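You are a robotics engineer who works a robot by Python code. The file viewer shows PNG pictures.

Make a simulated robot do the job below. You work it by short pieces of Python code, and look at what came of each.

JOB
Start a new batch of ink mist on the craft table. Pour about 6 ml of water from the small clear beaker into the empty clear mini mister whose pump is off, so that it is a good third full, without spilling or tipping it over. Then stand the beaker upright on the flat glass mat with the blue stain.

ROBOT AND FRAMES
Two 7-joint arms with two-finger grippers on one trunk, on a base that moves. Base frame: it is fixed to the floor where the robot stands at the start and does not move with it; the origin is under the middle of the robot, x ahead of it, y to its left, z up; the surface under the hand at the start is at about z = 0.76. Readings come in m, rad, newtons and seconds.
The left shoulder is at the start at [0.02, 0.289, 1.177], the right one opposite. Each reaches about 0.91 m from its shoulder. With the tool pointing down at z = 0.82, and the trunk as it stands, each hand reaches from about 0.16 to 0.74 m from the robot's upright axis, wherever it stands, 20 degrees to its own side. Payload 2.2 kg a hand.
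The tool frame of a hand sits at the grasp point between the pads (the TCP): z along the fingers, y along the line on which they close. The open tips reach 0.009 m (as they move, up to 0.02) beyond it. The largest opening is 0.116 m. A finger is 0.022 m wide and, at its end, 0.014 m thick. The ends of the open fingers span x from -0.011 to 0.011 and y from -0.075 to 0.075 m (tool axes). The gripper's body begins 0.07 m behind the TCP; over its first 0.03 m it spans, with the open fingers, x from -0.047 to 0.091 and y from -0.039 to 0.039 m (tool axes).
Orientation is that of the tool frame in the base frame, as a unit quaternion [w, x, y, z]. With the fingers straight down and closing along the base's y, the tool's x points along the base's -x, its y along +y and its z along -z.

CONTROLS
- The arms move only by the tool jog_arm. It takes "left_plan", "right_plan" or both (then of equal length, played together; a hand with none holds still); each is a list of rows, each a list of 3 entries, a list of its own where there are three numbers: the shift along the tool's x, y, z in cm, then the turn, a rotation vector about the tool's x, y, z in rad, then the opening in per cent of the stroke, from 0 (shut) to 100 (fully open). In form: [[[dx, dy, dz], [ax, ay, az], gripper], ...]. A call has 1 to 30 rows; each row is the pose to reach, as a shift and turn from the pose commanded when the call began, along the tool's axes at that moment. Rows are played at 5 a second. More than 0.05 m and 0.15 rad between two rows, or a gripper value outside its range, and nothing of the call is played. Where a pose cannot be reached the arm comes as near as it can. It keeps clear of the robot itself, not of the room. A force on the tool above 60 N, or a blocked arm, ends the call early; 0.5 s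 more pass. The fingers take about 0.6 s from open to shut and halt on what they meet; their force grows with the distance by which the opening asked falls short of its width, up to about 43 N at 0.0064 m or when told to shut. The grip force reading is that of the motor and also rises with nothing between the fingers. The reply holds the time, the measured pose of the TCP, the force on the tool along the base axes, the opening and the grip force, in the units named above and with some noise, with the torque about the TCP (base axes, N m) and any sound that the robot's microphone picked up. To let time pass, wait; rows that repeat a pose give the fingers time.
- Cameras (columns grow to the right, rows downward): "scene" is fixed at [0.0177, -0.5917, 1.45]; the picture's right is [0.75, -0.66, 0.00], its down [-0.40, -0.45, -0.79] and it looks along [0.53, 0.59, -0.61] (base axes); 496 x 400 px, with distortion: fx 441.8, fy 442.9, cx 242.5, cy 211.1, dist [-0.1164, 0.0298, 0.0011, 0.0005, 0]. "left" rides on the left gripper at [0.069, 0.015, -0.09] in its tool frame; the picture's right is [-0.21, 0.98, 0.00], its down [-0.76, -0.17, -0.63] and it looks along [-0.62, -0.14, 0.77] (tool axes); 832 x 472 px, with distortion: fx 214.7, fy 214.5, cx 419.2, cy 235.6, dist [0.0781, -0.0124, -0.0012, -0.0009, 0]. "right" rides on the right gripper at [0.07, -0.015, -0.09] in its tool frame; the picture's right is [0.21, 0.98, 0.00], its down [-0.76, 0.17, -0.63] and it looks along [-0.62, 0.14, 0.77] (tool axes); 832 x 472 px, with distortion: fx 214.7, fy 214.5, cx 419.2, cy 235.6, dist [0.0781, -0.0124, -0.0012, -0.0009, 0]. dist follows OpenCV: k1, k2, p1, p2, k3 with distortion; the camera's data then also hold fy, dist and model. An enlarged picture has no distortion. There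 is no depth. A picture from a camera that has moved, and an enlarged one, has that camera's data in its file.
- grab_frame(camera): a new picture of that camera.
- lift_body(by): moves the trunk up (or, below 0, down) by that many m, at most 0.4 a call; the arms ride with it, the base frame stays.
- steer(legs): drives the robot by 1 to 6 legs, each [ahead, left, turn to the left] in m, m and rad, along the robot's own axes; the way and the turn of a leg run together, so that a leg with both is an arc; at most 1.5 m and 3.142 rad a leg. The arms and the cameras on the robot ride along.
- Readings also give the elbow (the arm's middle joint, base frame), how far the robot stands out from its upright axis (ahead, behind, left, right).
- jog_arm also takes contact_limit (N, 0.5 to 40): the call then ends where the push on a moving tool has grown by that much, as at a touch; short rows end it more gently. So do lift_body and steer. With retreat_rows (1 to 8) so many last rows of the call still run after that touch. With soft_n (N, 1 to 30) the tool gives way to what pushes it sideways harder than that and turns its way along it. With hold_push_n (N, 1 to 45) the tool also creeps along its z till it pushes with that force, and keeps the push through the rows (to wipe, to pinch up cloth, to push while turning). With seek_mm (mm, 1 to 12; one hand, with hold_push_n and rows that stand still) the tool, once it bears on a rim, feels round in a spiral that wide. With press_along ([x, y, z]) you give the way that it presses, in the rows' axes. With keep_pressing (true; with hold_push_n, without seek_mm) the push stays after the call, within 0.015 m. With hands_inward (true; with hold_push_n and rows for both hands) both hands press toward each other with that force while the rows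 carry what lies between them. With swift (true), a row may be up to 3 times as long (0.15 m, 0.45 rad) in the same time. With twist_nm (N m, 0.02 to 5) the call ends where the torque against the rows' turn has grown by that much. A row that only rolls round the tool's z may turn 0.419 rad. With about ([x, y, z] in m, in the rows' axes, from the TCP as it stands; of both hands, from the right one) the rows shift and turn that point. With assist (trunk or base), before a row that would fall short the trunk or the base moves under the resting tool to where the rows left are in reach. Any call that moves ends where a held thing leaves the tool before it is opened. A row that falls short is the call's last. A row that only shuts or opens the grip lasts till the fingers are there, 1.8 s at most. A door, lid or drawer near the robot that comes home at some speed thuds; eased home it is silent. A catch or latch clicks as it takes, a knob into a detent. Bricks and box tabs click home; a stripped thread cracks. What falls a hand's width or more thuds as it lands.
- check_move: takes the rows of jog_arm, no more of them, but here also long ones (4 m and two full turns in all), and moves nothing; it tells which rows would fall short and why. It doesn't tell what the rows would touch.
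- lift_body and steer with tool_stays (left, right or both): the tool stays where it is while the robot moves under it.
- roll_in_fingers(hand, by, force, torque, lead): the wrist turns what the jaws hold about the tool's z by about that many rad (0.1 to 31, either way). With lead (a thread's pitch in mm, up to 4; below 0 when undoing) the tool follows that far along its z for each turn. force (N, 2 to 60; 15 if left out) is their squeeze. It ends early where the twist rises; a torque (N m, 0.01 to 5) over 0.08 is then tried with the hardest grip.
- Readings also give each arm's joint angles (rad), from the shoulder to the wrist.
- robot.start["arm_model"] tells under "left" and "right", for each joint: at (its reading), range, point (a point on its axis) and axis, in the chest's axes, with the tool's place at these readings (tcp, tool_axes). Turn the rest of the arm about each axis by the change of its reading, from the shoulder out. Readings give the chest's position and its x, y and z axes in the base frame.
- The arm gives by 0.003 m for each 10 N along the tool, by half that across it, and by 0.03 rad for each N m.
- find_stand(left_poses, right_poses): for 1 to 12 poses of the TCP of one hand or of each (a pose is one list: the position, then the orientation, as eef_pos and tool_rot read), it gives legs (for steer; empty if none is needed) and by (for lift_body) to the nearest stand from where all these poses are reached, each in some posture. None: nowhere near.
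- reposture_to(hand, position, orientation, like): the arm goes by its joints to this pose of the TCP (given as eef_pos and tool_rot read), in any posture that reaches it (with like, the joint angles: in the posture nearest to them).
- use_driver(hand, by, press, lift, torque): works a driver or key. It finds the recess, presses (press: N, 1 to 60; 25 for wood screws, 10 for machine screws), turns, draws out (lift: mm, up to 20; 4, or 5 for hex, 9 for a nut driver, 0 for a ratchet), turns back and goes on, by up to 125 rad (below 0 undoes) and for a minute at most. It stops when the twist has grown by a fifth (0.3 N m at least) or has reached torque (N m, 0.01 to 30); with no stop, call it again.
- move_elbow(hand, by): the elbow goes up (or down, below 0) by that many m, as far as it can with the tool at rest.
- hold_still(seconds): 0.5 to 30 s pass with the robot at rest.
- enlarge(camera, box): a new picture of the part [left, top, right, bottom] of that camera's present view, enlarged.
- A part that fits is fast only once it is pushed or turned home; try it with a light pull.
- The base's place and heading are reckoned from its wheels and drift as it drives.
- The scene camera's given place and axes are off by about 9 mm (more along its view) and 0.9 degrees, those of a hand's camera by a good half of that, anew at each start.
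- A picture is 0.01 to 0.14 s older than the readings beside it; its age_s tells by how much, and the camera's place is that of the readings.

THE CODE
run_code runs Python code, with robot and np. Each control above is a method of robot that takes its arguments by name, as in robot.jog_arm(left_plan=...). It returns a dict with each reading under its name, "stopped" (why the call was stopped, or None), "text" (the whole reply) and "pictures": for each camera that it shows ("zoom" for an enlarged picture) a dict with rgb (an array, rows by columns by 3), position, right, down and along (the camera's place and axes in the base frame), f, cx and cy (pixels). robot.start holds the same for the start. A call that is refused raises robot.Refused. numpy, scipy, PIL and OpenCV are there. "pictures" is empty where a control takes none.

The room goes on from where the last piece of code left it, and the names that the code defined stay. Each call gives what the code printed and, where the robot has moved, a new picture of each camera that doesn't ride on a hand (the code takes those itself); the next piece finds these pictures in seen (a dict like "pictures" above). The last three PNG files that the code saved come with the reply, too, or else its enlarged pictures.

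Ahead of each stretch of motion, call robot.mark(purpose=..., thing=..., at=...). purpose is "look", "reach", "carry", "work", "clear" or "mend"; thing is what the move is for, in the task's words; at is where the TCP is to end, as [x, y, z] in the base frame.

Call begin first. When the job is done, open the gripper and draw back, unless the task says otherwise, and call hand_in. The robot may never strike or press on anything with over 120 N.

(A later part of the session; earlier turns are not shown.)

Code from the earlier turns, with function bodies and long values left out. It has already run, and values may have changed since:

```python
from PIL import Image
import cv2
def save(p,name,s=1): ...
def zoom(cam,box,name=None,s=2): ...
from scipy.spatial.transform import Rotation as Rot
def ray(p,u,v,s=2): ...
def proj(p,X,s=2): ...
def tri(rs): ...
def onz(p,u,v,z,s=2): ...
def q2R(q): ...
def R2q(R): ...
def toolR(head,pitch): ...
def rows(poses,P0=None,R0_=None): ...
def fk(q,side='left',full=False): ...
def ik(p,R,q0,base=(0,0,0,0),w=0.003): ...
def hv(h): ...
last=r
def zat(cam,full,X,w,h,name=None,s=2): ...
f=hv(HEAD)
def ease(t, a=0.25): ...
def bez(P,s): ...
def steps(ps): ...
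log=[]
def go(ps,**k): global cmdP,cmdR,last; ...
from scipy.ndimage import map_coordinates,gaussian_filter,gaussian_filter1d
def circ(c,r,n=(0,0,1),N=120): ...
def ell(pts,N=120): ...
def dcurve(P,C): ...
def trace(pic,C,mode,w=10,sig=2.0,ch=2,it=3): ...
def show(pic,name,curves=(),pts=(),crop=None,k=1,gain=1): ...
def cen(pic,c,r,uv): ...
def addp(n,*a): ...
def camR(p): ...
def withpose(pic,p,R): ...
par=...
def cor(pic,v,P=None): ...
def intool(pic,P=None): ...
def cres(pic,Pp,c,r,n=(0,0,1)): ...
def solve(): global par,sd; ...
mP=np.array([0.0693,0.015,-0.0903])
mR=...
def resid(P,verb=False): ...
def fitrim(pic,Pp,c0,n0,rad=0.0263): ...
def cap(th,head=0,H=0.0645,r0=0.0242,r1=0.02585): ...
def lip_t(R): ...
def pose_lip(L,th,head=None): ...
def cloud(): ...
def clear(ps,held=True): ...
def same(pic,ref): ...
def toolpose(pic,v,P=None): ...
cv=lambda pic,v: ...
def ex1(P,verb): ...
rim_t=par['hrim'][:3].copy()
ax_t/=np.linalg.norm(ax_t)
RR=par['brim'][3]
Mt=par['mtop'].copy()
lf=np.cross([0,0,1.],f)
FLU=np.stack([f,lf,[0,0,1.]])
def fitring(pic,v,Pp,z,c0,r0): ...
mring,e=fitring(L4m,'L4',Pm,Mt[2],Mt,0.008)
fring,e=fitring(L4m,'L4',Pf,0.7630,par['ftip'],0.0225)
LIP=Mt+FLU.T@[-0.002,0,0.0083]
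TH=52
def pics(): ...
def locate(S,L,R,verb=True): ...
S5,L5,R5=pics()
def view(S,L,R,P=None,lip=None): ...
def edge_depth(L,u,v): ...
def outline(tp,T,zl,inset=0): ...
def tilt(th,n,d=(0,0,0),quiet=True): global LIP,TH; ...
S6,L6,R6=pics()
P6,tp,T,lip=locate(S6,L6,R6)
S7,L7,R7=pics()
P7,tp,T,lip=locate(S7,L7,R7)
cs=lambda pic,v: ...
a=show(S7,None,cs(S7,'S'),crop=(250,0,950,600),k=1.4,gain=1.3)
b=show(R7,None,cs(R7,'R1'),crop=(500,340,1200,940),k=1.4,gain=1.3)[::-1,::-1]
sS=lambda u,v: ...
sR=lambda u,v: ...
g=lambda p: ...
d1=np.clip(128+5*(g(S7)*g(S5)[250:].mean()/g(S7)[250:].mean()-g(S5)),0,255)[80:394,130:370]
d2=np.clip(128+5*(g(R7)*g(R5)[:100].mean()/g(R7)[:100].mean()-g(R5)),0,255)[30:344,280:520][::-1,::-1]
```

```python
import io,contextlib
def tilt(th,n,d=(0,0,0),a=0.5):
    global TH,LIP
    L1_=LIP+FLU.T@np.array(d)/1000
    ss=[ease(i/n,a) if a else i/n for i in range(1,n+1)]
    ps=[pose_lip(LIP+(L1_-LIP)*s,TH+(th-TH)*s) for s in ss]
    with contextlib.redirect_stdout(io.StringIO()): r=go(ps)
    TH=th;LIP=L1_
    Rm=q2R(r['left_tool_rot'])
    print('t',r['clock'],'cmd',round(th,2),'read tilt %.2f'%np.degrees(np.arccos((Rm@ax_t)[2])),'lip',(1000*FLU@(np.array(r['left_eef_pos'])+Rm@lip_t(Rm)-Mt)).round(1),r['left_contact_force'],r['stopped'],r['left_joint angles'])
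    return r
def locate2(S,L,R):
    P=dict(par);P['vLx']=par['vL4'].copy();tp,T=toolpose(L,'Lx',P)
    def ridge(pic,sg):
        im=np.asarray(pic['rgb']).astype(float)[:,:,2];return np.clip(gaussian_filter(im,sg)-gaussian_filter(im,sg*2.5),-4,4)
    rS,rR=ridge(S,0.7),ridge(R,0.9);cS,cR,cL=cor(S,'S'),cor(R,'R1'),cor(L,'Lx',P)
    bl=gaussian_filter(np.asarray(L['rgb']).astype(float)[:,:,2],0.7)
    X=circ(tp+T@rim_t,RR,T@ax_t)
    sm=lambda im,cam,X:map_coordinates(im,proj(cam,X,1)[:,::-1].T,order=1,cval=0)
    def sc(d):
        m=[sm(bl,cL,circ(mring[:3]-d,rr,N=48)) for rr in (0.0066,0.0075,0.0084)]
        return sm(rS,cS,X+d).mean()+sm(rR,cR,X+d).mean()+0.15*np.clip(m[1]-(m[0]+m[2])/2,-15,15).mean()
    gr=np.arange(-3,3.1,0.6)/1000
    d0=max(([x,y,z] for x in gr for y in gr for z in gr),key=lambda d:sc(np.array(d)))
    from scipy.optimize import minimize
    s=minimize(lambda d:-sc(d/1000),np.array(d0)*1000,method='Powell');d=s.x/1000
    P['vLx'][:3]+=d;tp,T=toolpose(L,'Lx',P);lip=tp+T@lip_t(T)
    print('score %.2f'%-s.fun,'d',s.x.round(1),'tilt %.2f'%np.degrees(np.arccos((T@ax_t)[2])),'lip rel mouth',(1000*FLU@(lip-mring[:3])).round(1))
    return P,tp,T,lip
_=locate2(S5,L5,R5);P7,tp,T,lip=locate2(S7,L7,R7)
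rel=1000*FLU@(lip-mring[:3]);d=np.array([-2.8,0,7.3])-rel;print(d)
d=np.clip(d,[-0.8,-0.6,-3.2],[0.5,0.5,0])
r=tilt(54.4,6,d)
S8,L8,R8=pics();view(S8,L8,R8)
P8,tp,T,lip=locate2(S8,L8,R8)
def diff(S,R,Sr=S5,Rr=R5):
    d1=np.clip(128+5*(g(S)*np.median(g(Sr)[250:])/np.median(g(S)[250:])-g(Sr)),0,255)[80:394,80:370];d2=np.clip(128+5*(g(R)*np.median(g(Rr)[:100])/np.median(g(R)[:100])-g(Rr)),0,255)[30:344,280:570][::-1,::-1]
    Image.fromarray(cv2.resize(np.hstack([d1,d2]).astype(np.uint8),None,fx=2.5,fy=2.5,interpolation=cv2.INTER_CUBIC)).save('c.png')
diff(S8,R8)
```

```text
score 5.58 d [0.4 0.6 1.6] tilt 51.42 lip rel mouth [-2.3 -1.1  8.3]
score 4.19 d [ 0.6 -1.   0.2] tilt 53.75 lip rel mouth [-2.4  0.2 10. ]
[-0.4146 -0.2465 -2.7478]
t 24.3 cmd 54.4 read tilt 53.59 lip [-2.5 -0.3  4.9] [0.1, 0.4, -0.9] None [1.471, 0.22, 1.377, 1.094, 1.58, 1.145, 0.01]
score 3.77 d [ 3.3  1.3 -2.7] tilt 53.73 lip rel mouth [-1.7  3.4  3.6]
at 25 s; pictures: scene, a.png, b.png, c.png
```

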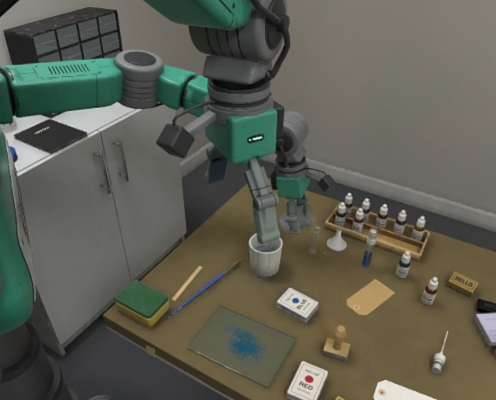

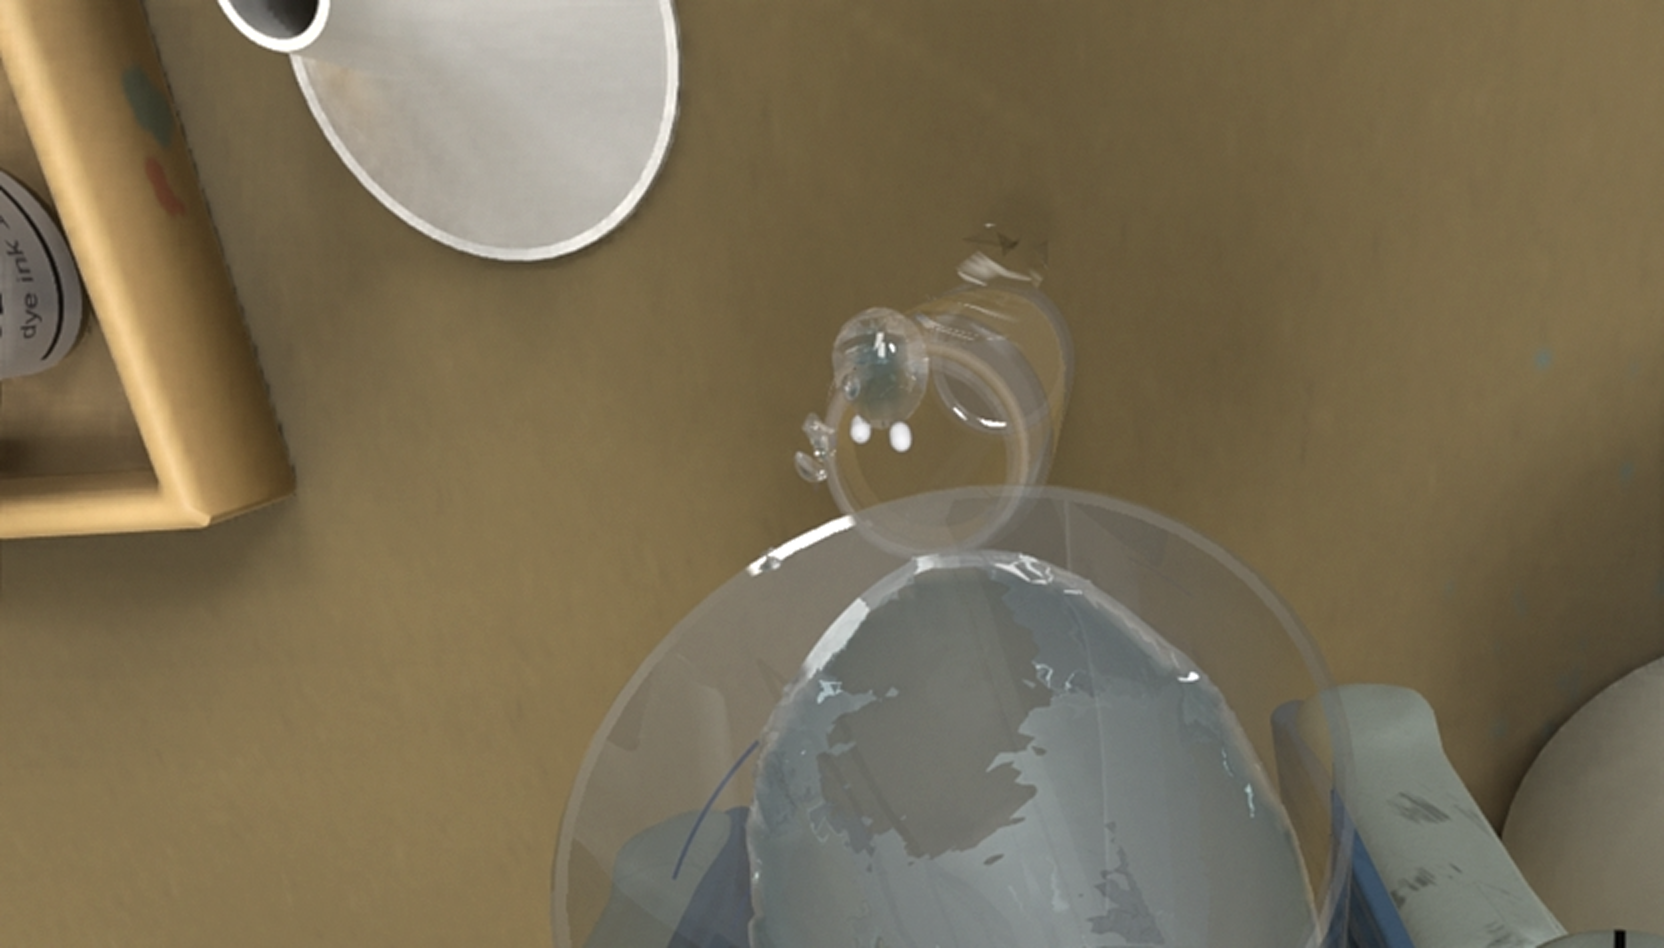

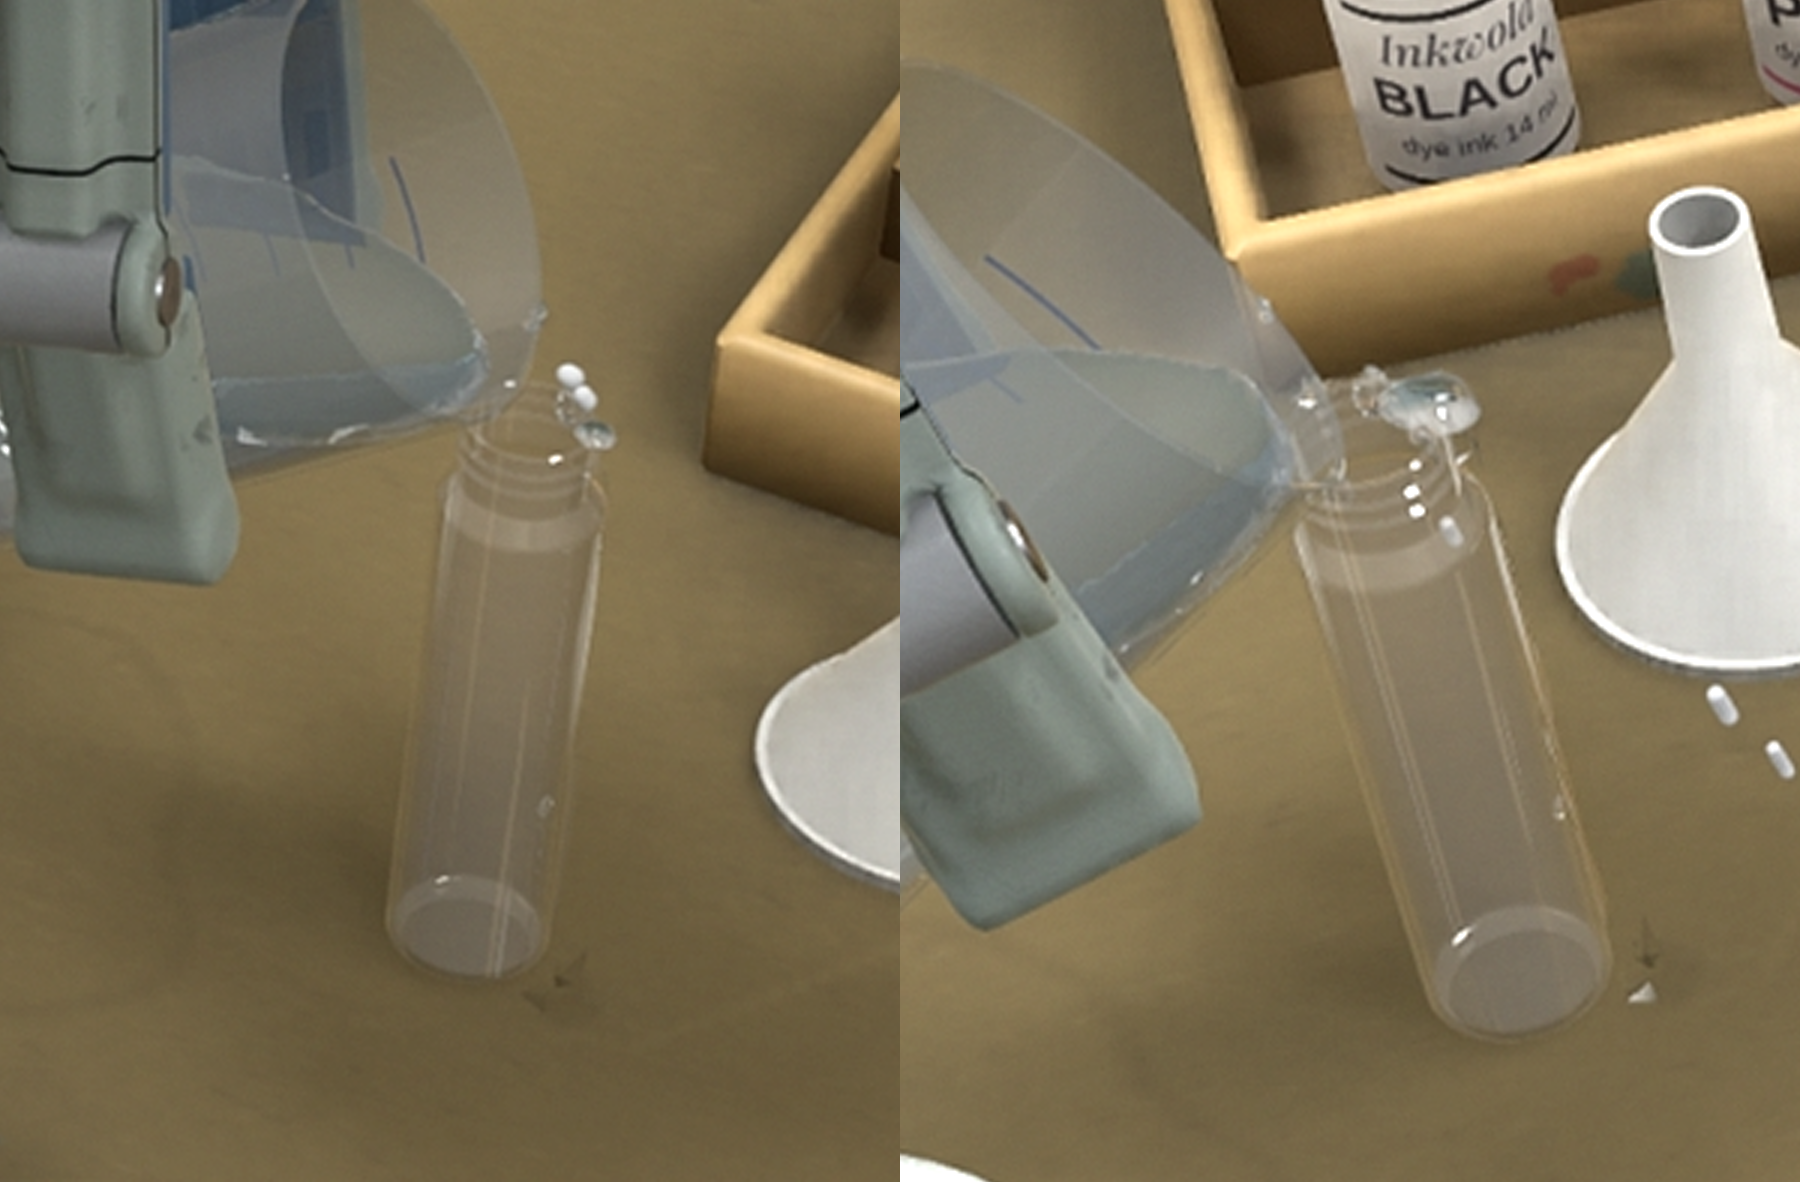

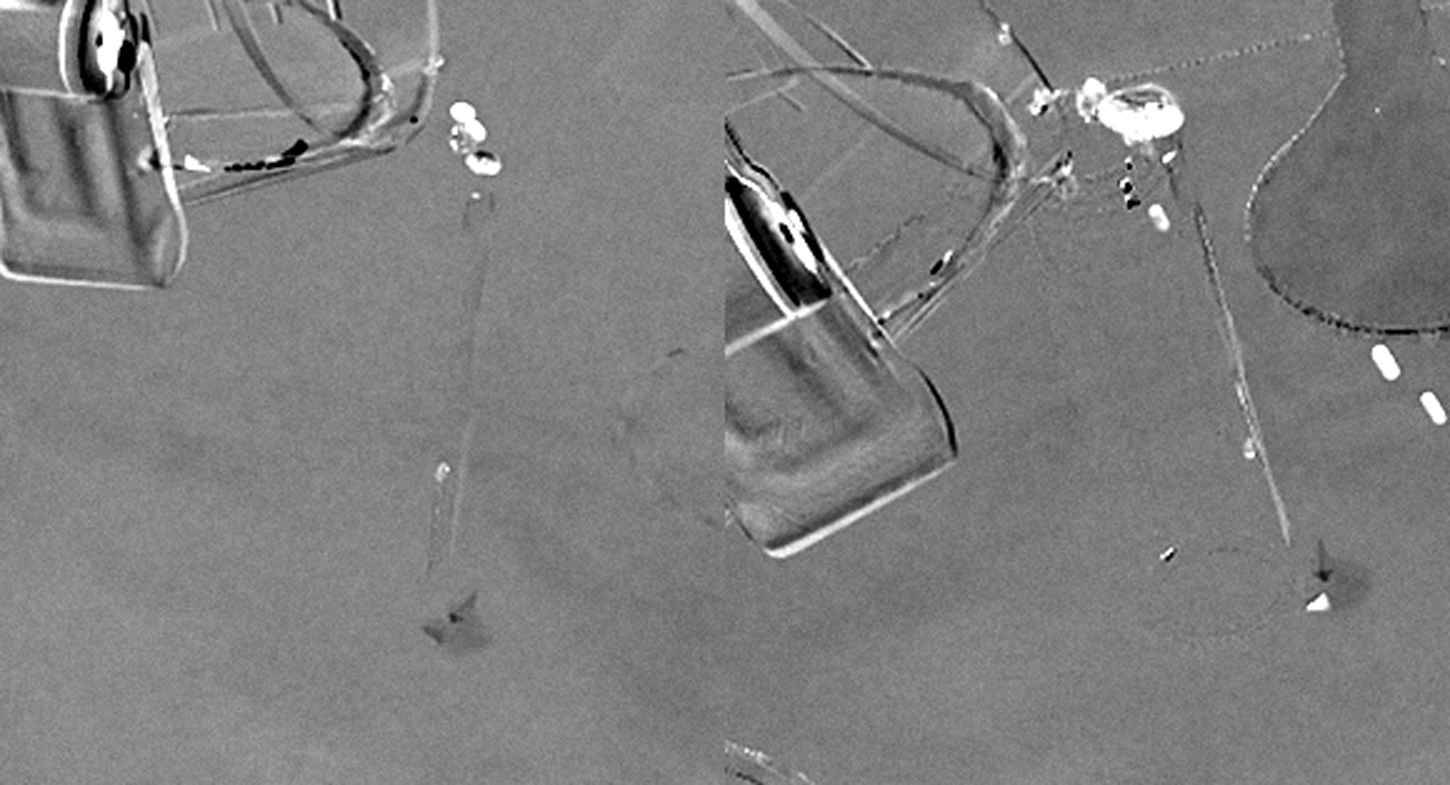

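```python
robot.mark(purpose='mend',thing='aim the small clear beaker at the mouth of the mini mister',at=pose_lip(LIP-0.005*f,51.6)[0].tolist())
ps=[pose_lip(LIP+f*d/1000,54.4+t) for t,d in [(-1.0,-0.4),(-2.0,-1.5),(-2.6,-3.0),(-2.8,-4.4),(-2.8,-5)]]
r=go(ps);TH=51.6;LIP=LIP-0.005*f
S9,L9,R9=pics();view(S9,L9,R9)
def diff(S,R,Sr=S5,Rr=R5):
    d1=np.clip(128+5*(g(S)*np.median(g(Sr)[250:])/np.median(g(S)[250:])-g(Sr)),0,255)[60:394,110:496];d2=np.clip(128+5*(g(R)*np.median(g(Rr)[:100])/np.median(g(R)[:100])-g(Rr)),0,255)[0:334,150:540][::-1,::-1]
    Image.fromarray(cv2.resize(np.hstack([d1,d2]).astype(np.uint8),None,fx=2.3,fy=2.3,interpolation=cv2.INTER_CUBIC)).save('c.png')
diff(S9,R9)
```

```text
clock: 26.1
left_eef_pos: [0.6352, -0.087, 0.8486]
left_tool_rot: [0.064, 0.838, -0.534, 0.096]
left_contact_force: [-0.2, -0.1, -0.6]
left_ft_torque: [-0.01, -0.03, -0.04]
left_finger_gap: 0.0471
left_grasp_force: 24.2
left_joint angles: [1.466, 0.264, 1.377, 1.161, 1.559, 1.098, 0.035]
left_elbow: [0.4566, 0.2475, 1.1342]
left joints allow a turn about the tool's z of: [2.967, -2.967]
trunk travel left (down, up): [-0.321, 0.169]
robot x, y, heading: [-0.0007, 0.0026, -0.263]
chest position: [0.0052, -0.0025, 1.1768]
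stopped None err mm [-1.4  2.   1.4] deg [-0.27 -0.16 -0.02]
at 27 s; pictures: scene, a.png, b.png, c.png
```

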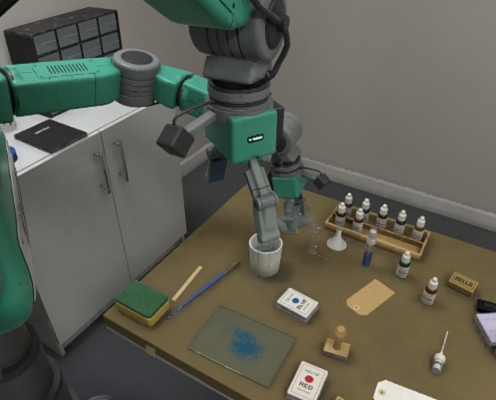

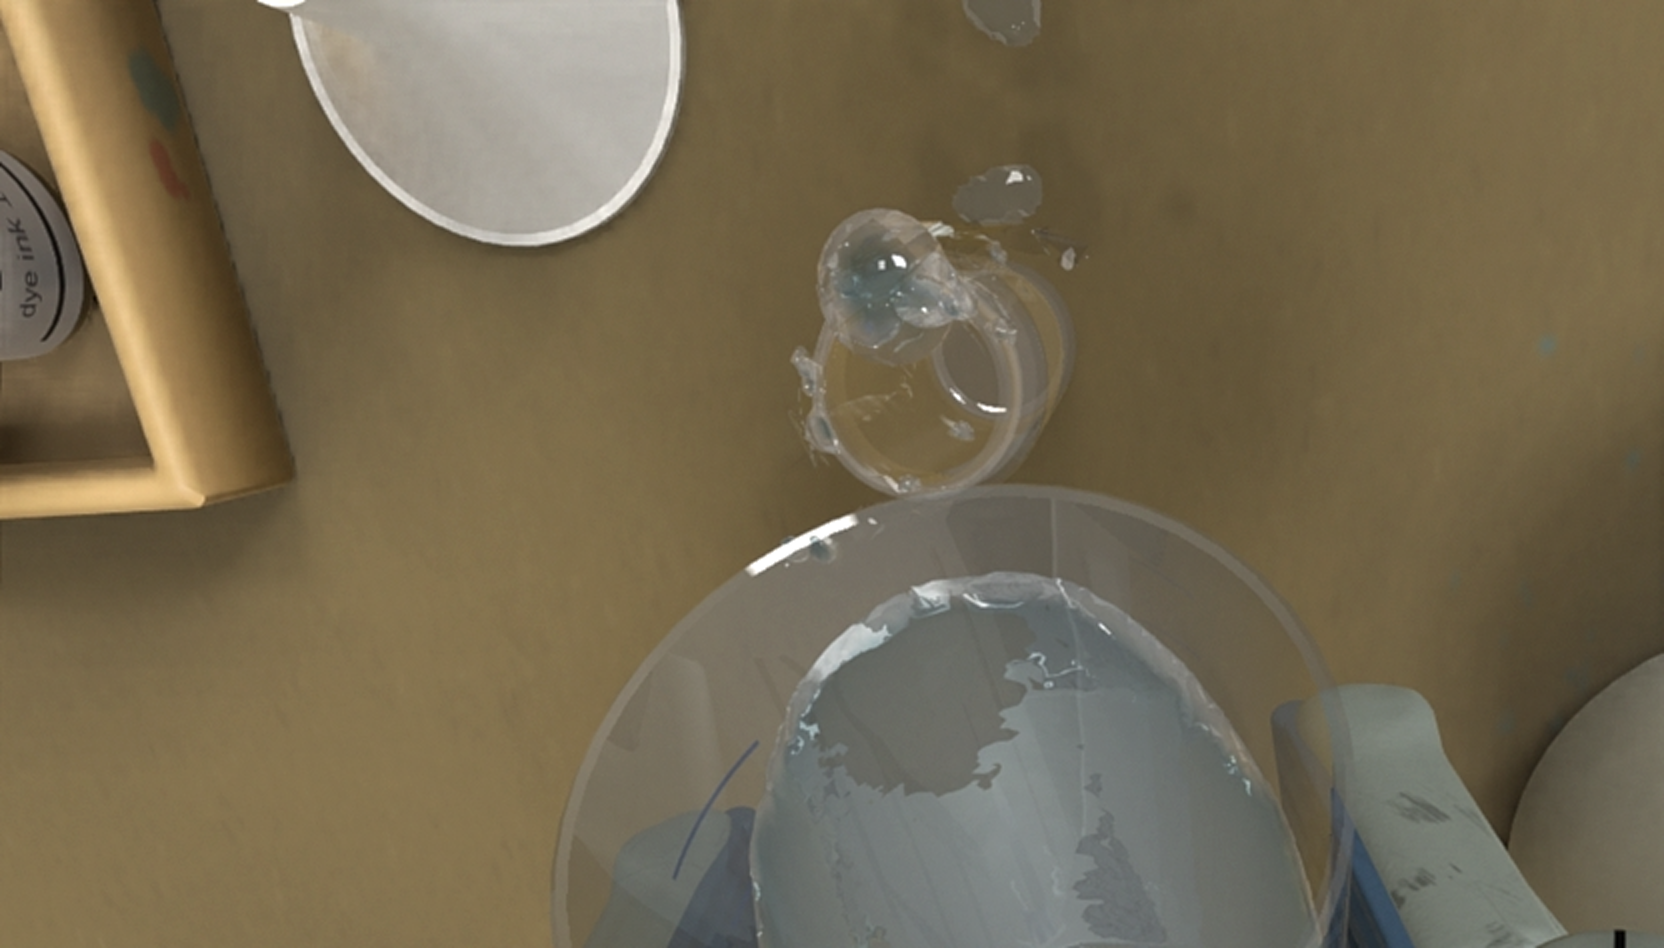

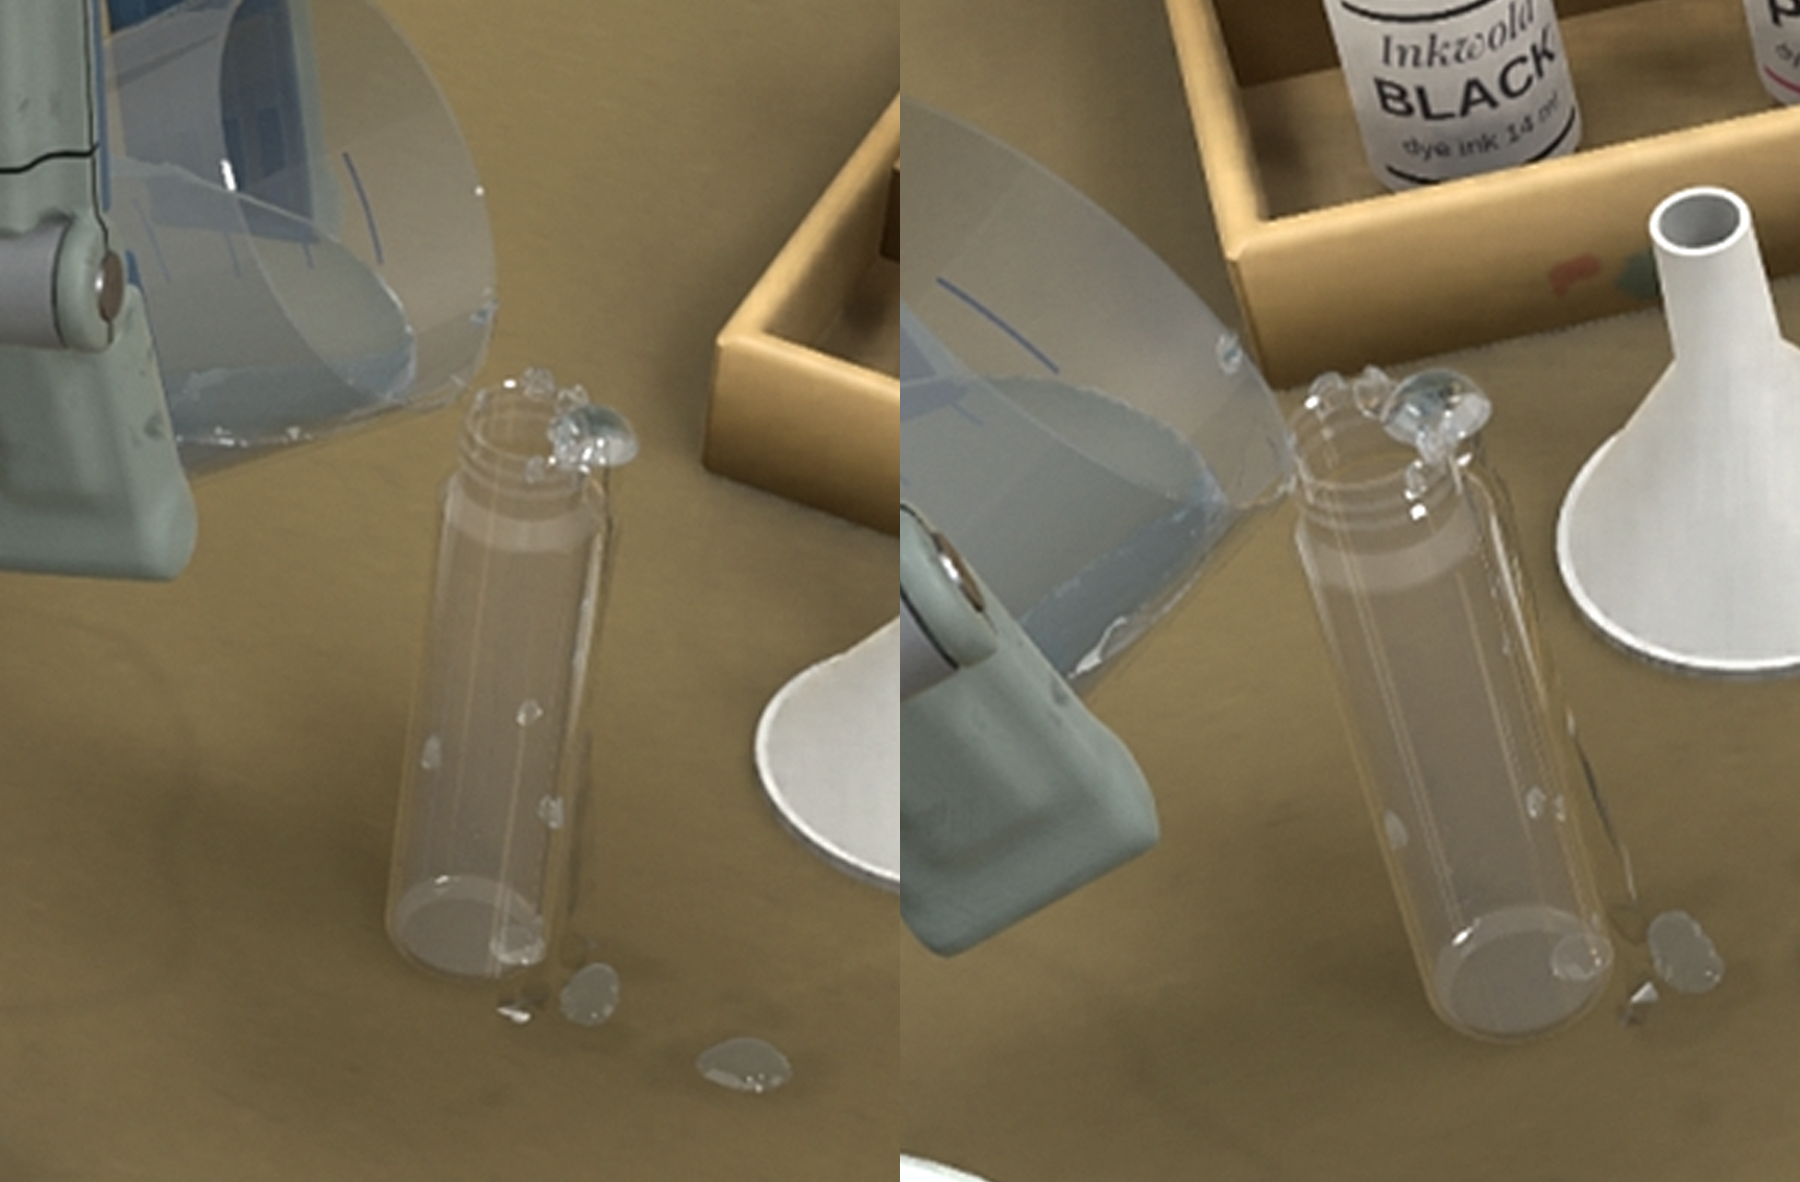

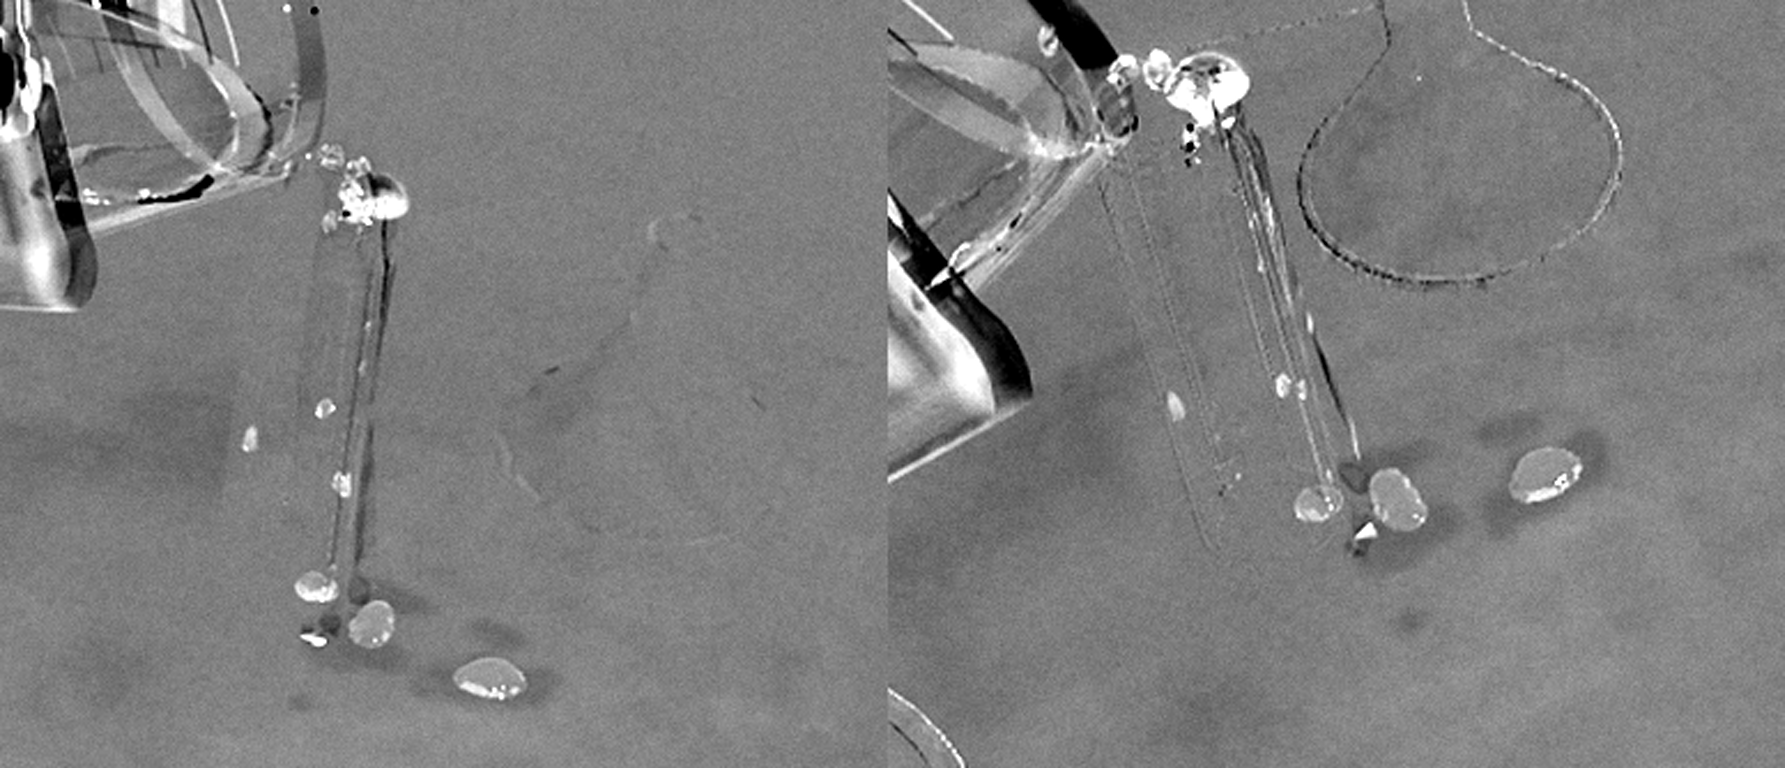

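```python
M0=mring[:3].copy()
rel=lambda X:(1000*FLU@(X-M0)).round(1)
P9,tp,T,lip=locate2(S9,L9,R9)
def readlip(L):
    T_=camR(L)@mR.T;p_=L['position']-T_@mP;return rel(p_+T_@lip_t(T_)),round(float(np.degrees(np.arccos((T_@ax_t)[2]))),2)
for L in (L5,L7,L8,L9):print(readlip(L))
dS=lambda u,v:(cor(S9,'S'),u/2.3+110,v/2.3+60)
for uv in [(372,623),(490,678),(499,632),(297,703),(415,598),(390,662),(430,690),(525,685),(315,635)]:
    c,u,v=dS(*uv);print('spot',rel(onz(c,u,v,0.762,1)))
for nm,a_,b_ in [('blob',(600,438),(1437,405)),('leftdrop2',(538,384),(1325,392)),('in1',(529,713),(1536,802)),('in2',(431,752),(1396,830)),('bottom',(517,945),(1580,960)),('beakerdrop',(483,312),(1229,350))]:
    X,e=tri([sS(*a_),sR(*b_)]);print(nm,rel(X),e)
def onl(o,d,l): return o+d*((M0+l*lf-o)@lf)/(d@lf)
for uv in [(570,375),(585,396),(597,435)]: print('S8',[rel(onl(*sS(*uv),l)) for l in (0,0.002,0.004)])
for uv in [(1722,705),(1780,760),(1451,530),(1430,400)]: print('R8',[rel(onl(*sR(*uv),l)) for l in (0,0.003,0.006)])
P8=dict(P9)
for uv in [(861,430),(901,436),(880,368),(810,466),(925,447),(915,500)]: print('L8',[rel(onz(cor(L8,'Lx',P8),*uv,M0[2]+h)) for h in (0,0.005)])
L9z=zoom('left',[355,85,435,180],'a.png')
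L9w=zoom('left',[320,10,520,170],'b.png')
a=show(S8,None,crop=(430,180,600,330),k=5,gain=1.3);b=show(R8,None,crop=(740,500,940,650),k=5,gain=1.3)[::-1,::-1]
Image.fromarray(np.hstack([a,b])).save('c.png')
```

```text
score 5.46 d [-0.4 -1.2 -0. ] tilt 51.36 lip rel mouth [-6.7  1.2  5.9]
(array([-1.6, -2. ,  6.4]), 51.31)
(array([-3.1, -0.2,  9.5]), 53.64)
(array([-1.5, -0.3,  5.9]), 53.61)
(array([-7.2,  1.9,  5.5]), 51.24)
spot [ 17.   -4.7 -78. ]
spot [ 36.8  -9.9 -78. ]
spot [ 35.6   0.9 -78. ]
spot [ 11.1 -26.8 -78. ]
spot [ 21.6   3.6 -78. ]
spot [ 21.8 -12.3 -78. ]
spot [ 29.  -16.1 -78. ]
spot [ 42.1  -9.4 -78. ]
spot [  9.6 -10.7 -78. ]
blob [ 8.   3.3 -2.5] [0.0002, 0.0002]
leftdrop2 [-1.   9.5 -1.9] [0.0001, 0.0001]
in1 [  5.5 -15.  -34. ] [0.0035, 0.0035]
in2 [ -7.2   4.4 -55.6] [0.0, 0.0]
bottom [  6.6  -0.2 -77.9] [0.0002, 0.0002]
beakerdrop [-8.4 10.1  6.1] [0.0003, 0.0003]
S8 [array([4.2, 0. , 7.7]), array([3.8, 2. , 6.1]), array([3.5, 4. , 4.6])]
S8 [array([6.2, 0. , 5.2]), array([5.9, 2. , 3.7]), array([5.5, 4. , 2.1])]
S8 [array([8.1, 0. , 0.2]), array([ 7.8,  2. , -1.4]), array([ 7.4,  4. , -2.9])]
R8 [array([ 27.3,   0. , -49.8]), array([ 27.9,   3. , -52.9]), array([ 28.4,   6. , -55.9])]
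R8 [array([ 31.8,   0. , -60.3]), array([ 32.4,   3. , -63.4]), array([ 33. ,   6. , -66.5])]
R8 [array([  5.7,   0. , -14.9]), array([  6.1,   3. , -17.7]), array([  6.5,   6. , -20.6])]
R8 [array([7.1, 0. , 1.7]), array([ 7.5,  3. , -1. ]), array([ 7.9,  6. , -3.7])]
L8 [array([3.9, 2.9, 0. ]), array([4.4, 1.9, 5. ])]
L8 [array([2.8, 0. , 0. ]), array([ 3.4, -0.9,  5. ])]
L8 [array([7.8, 0.3, 0. ]), array([ 8.1, -0.6,  5. ])]
L8 [array([2.2, 7.6, 0. ]), array([2.7, 6.4, 5. ])]
L8 [array([ 1.7, -1.6,  0. ]), array([ 2.3, -2.4,  5. ])]
L8 [array([-2. ,  0.2,  0. ]), array([-1.2, -0.7,  5. ])]
at 28 s; pictures: a.png, b.png, c.png
```

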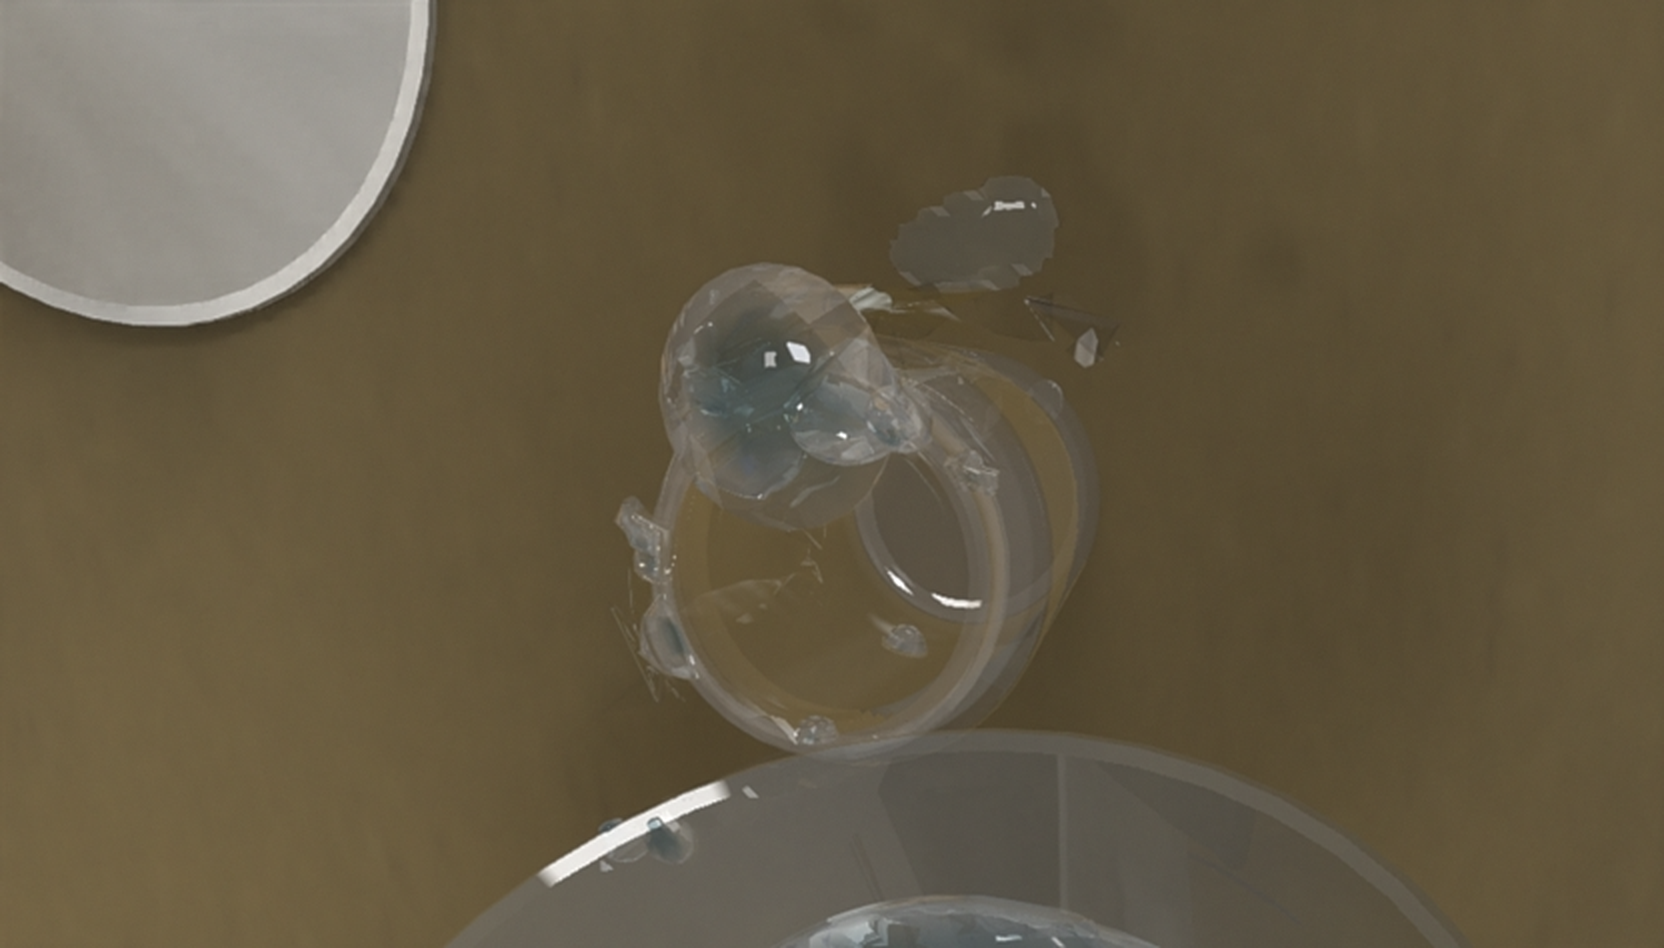

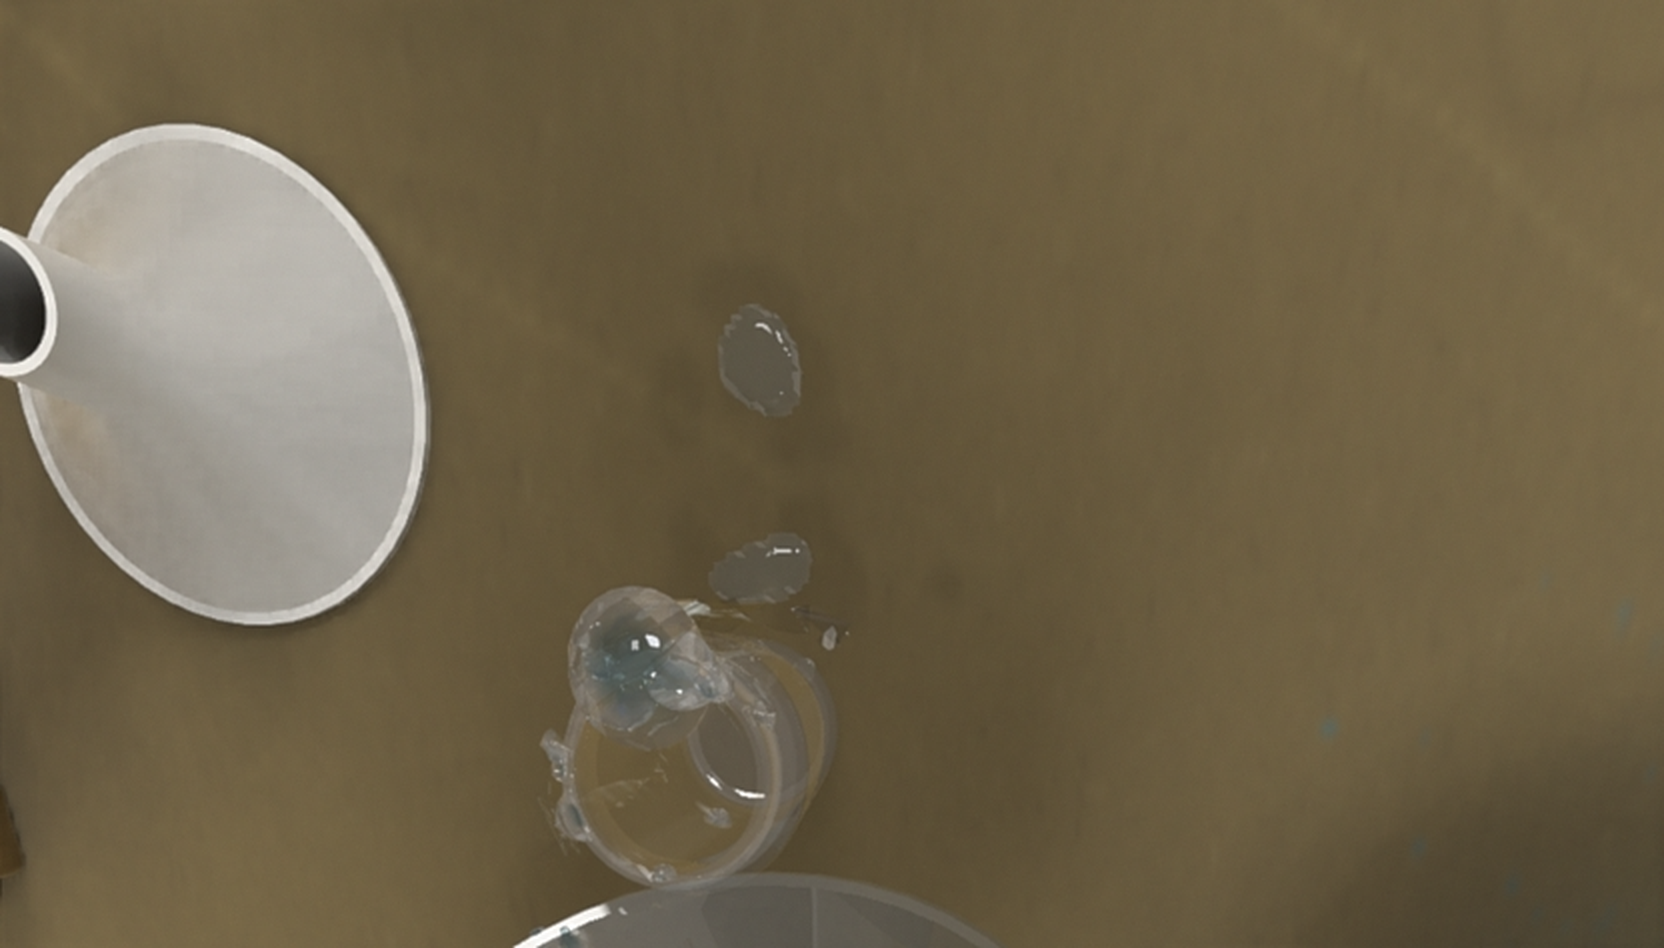

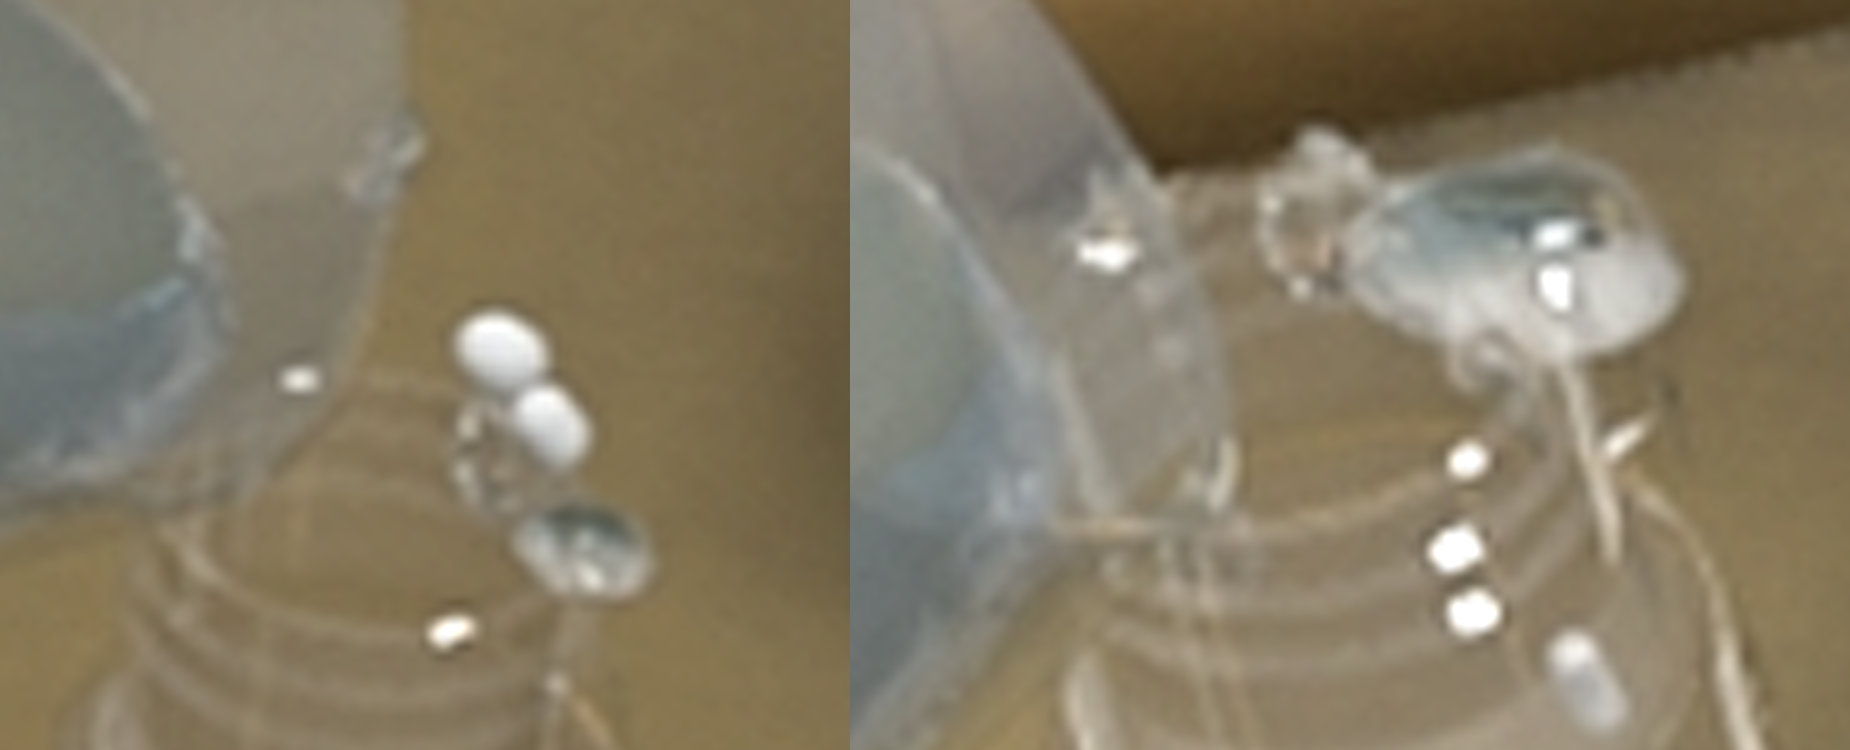

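```python
robot.mark(purpose='work',thing='pour water from the small clear beaker into the empty mini mister',at=pose_lip(LIP+FLU.T@[-0.001,0,-0.0027],57)[0].tolist())
r=tilt(53.5,8,(-1.0,-0.15,-2.7))
S10,L10,R10=pics();P10,tp,T,lip=locate2(S10,L10,R10);print(readlip(L10));view(S10,L10,R10,P10,lip);diff(S10,R10,S9,R9)
```

```text
t 29.6 cmd 53.5 read tilt 52.72 lip [-8.  -0.1  2.6] [-0.1, -0.4, -1.2] None [1.47, 0.253, 1.372, 1.148, 1.564, 1.121, 0.033]
score 5.68 d [-0.3  0.  -0.2] tilt 52.87 lip rel mouth [-8.8  0.2  3.6]
(array([-8.2,  0.1,  3.5]), 52.75)
at 30 s; pictures: scene, a.png, b.png, c.png
```

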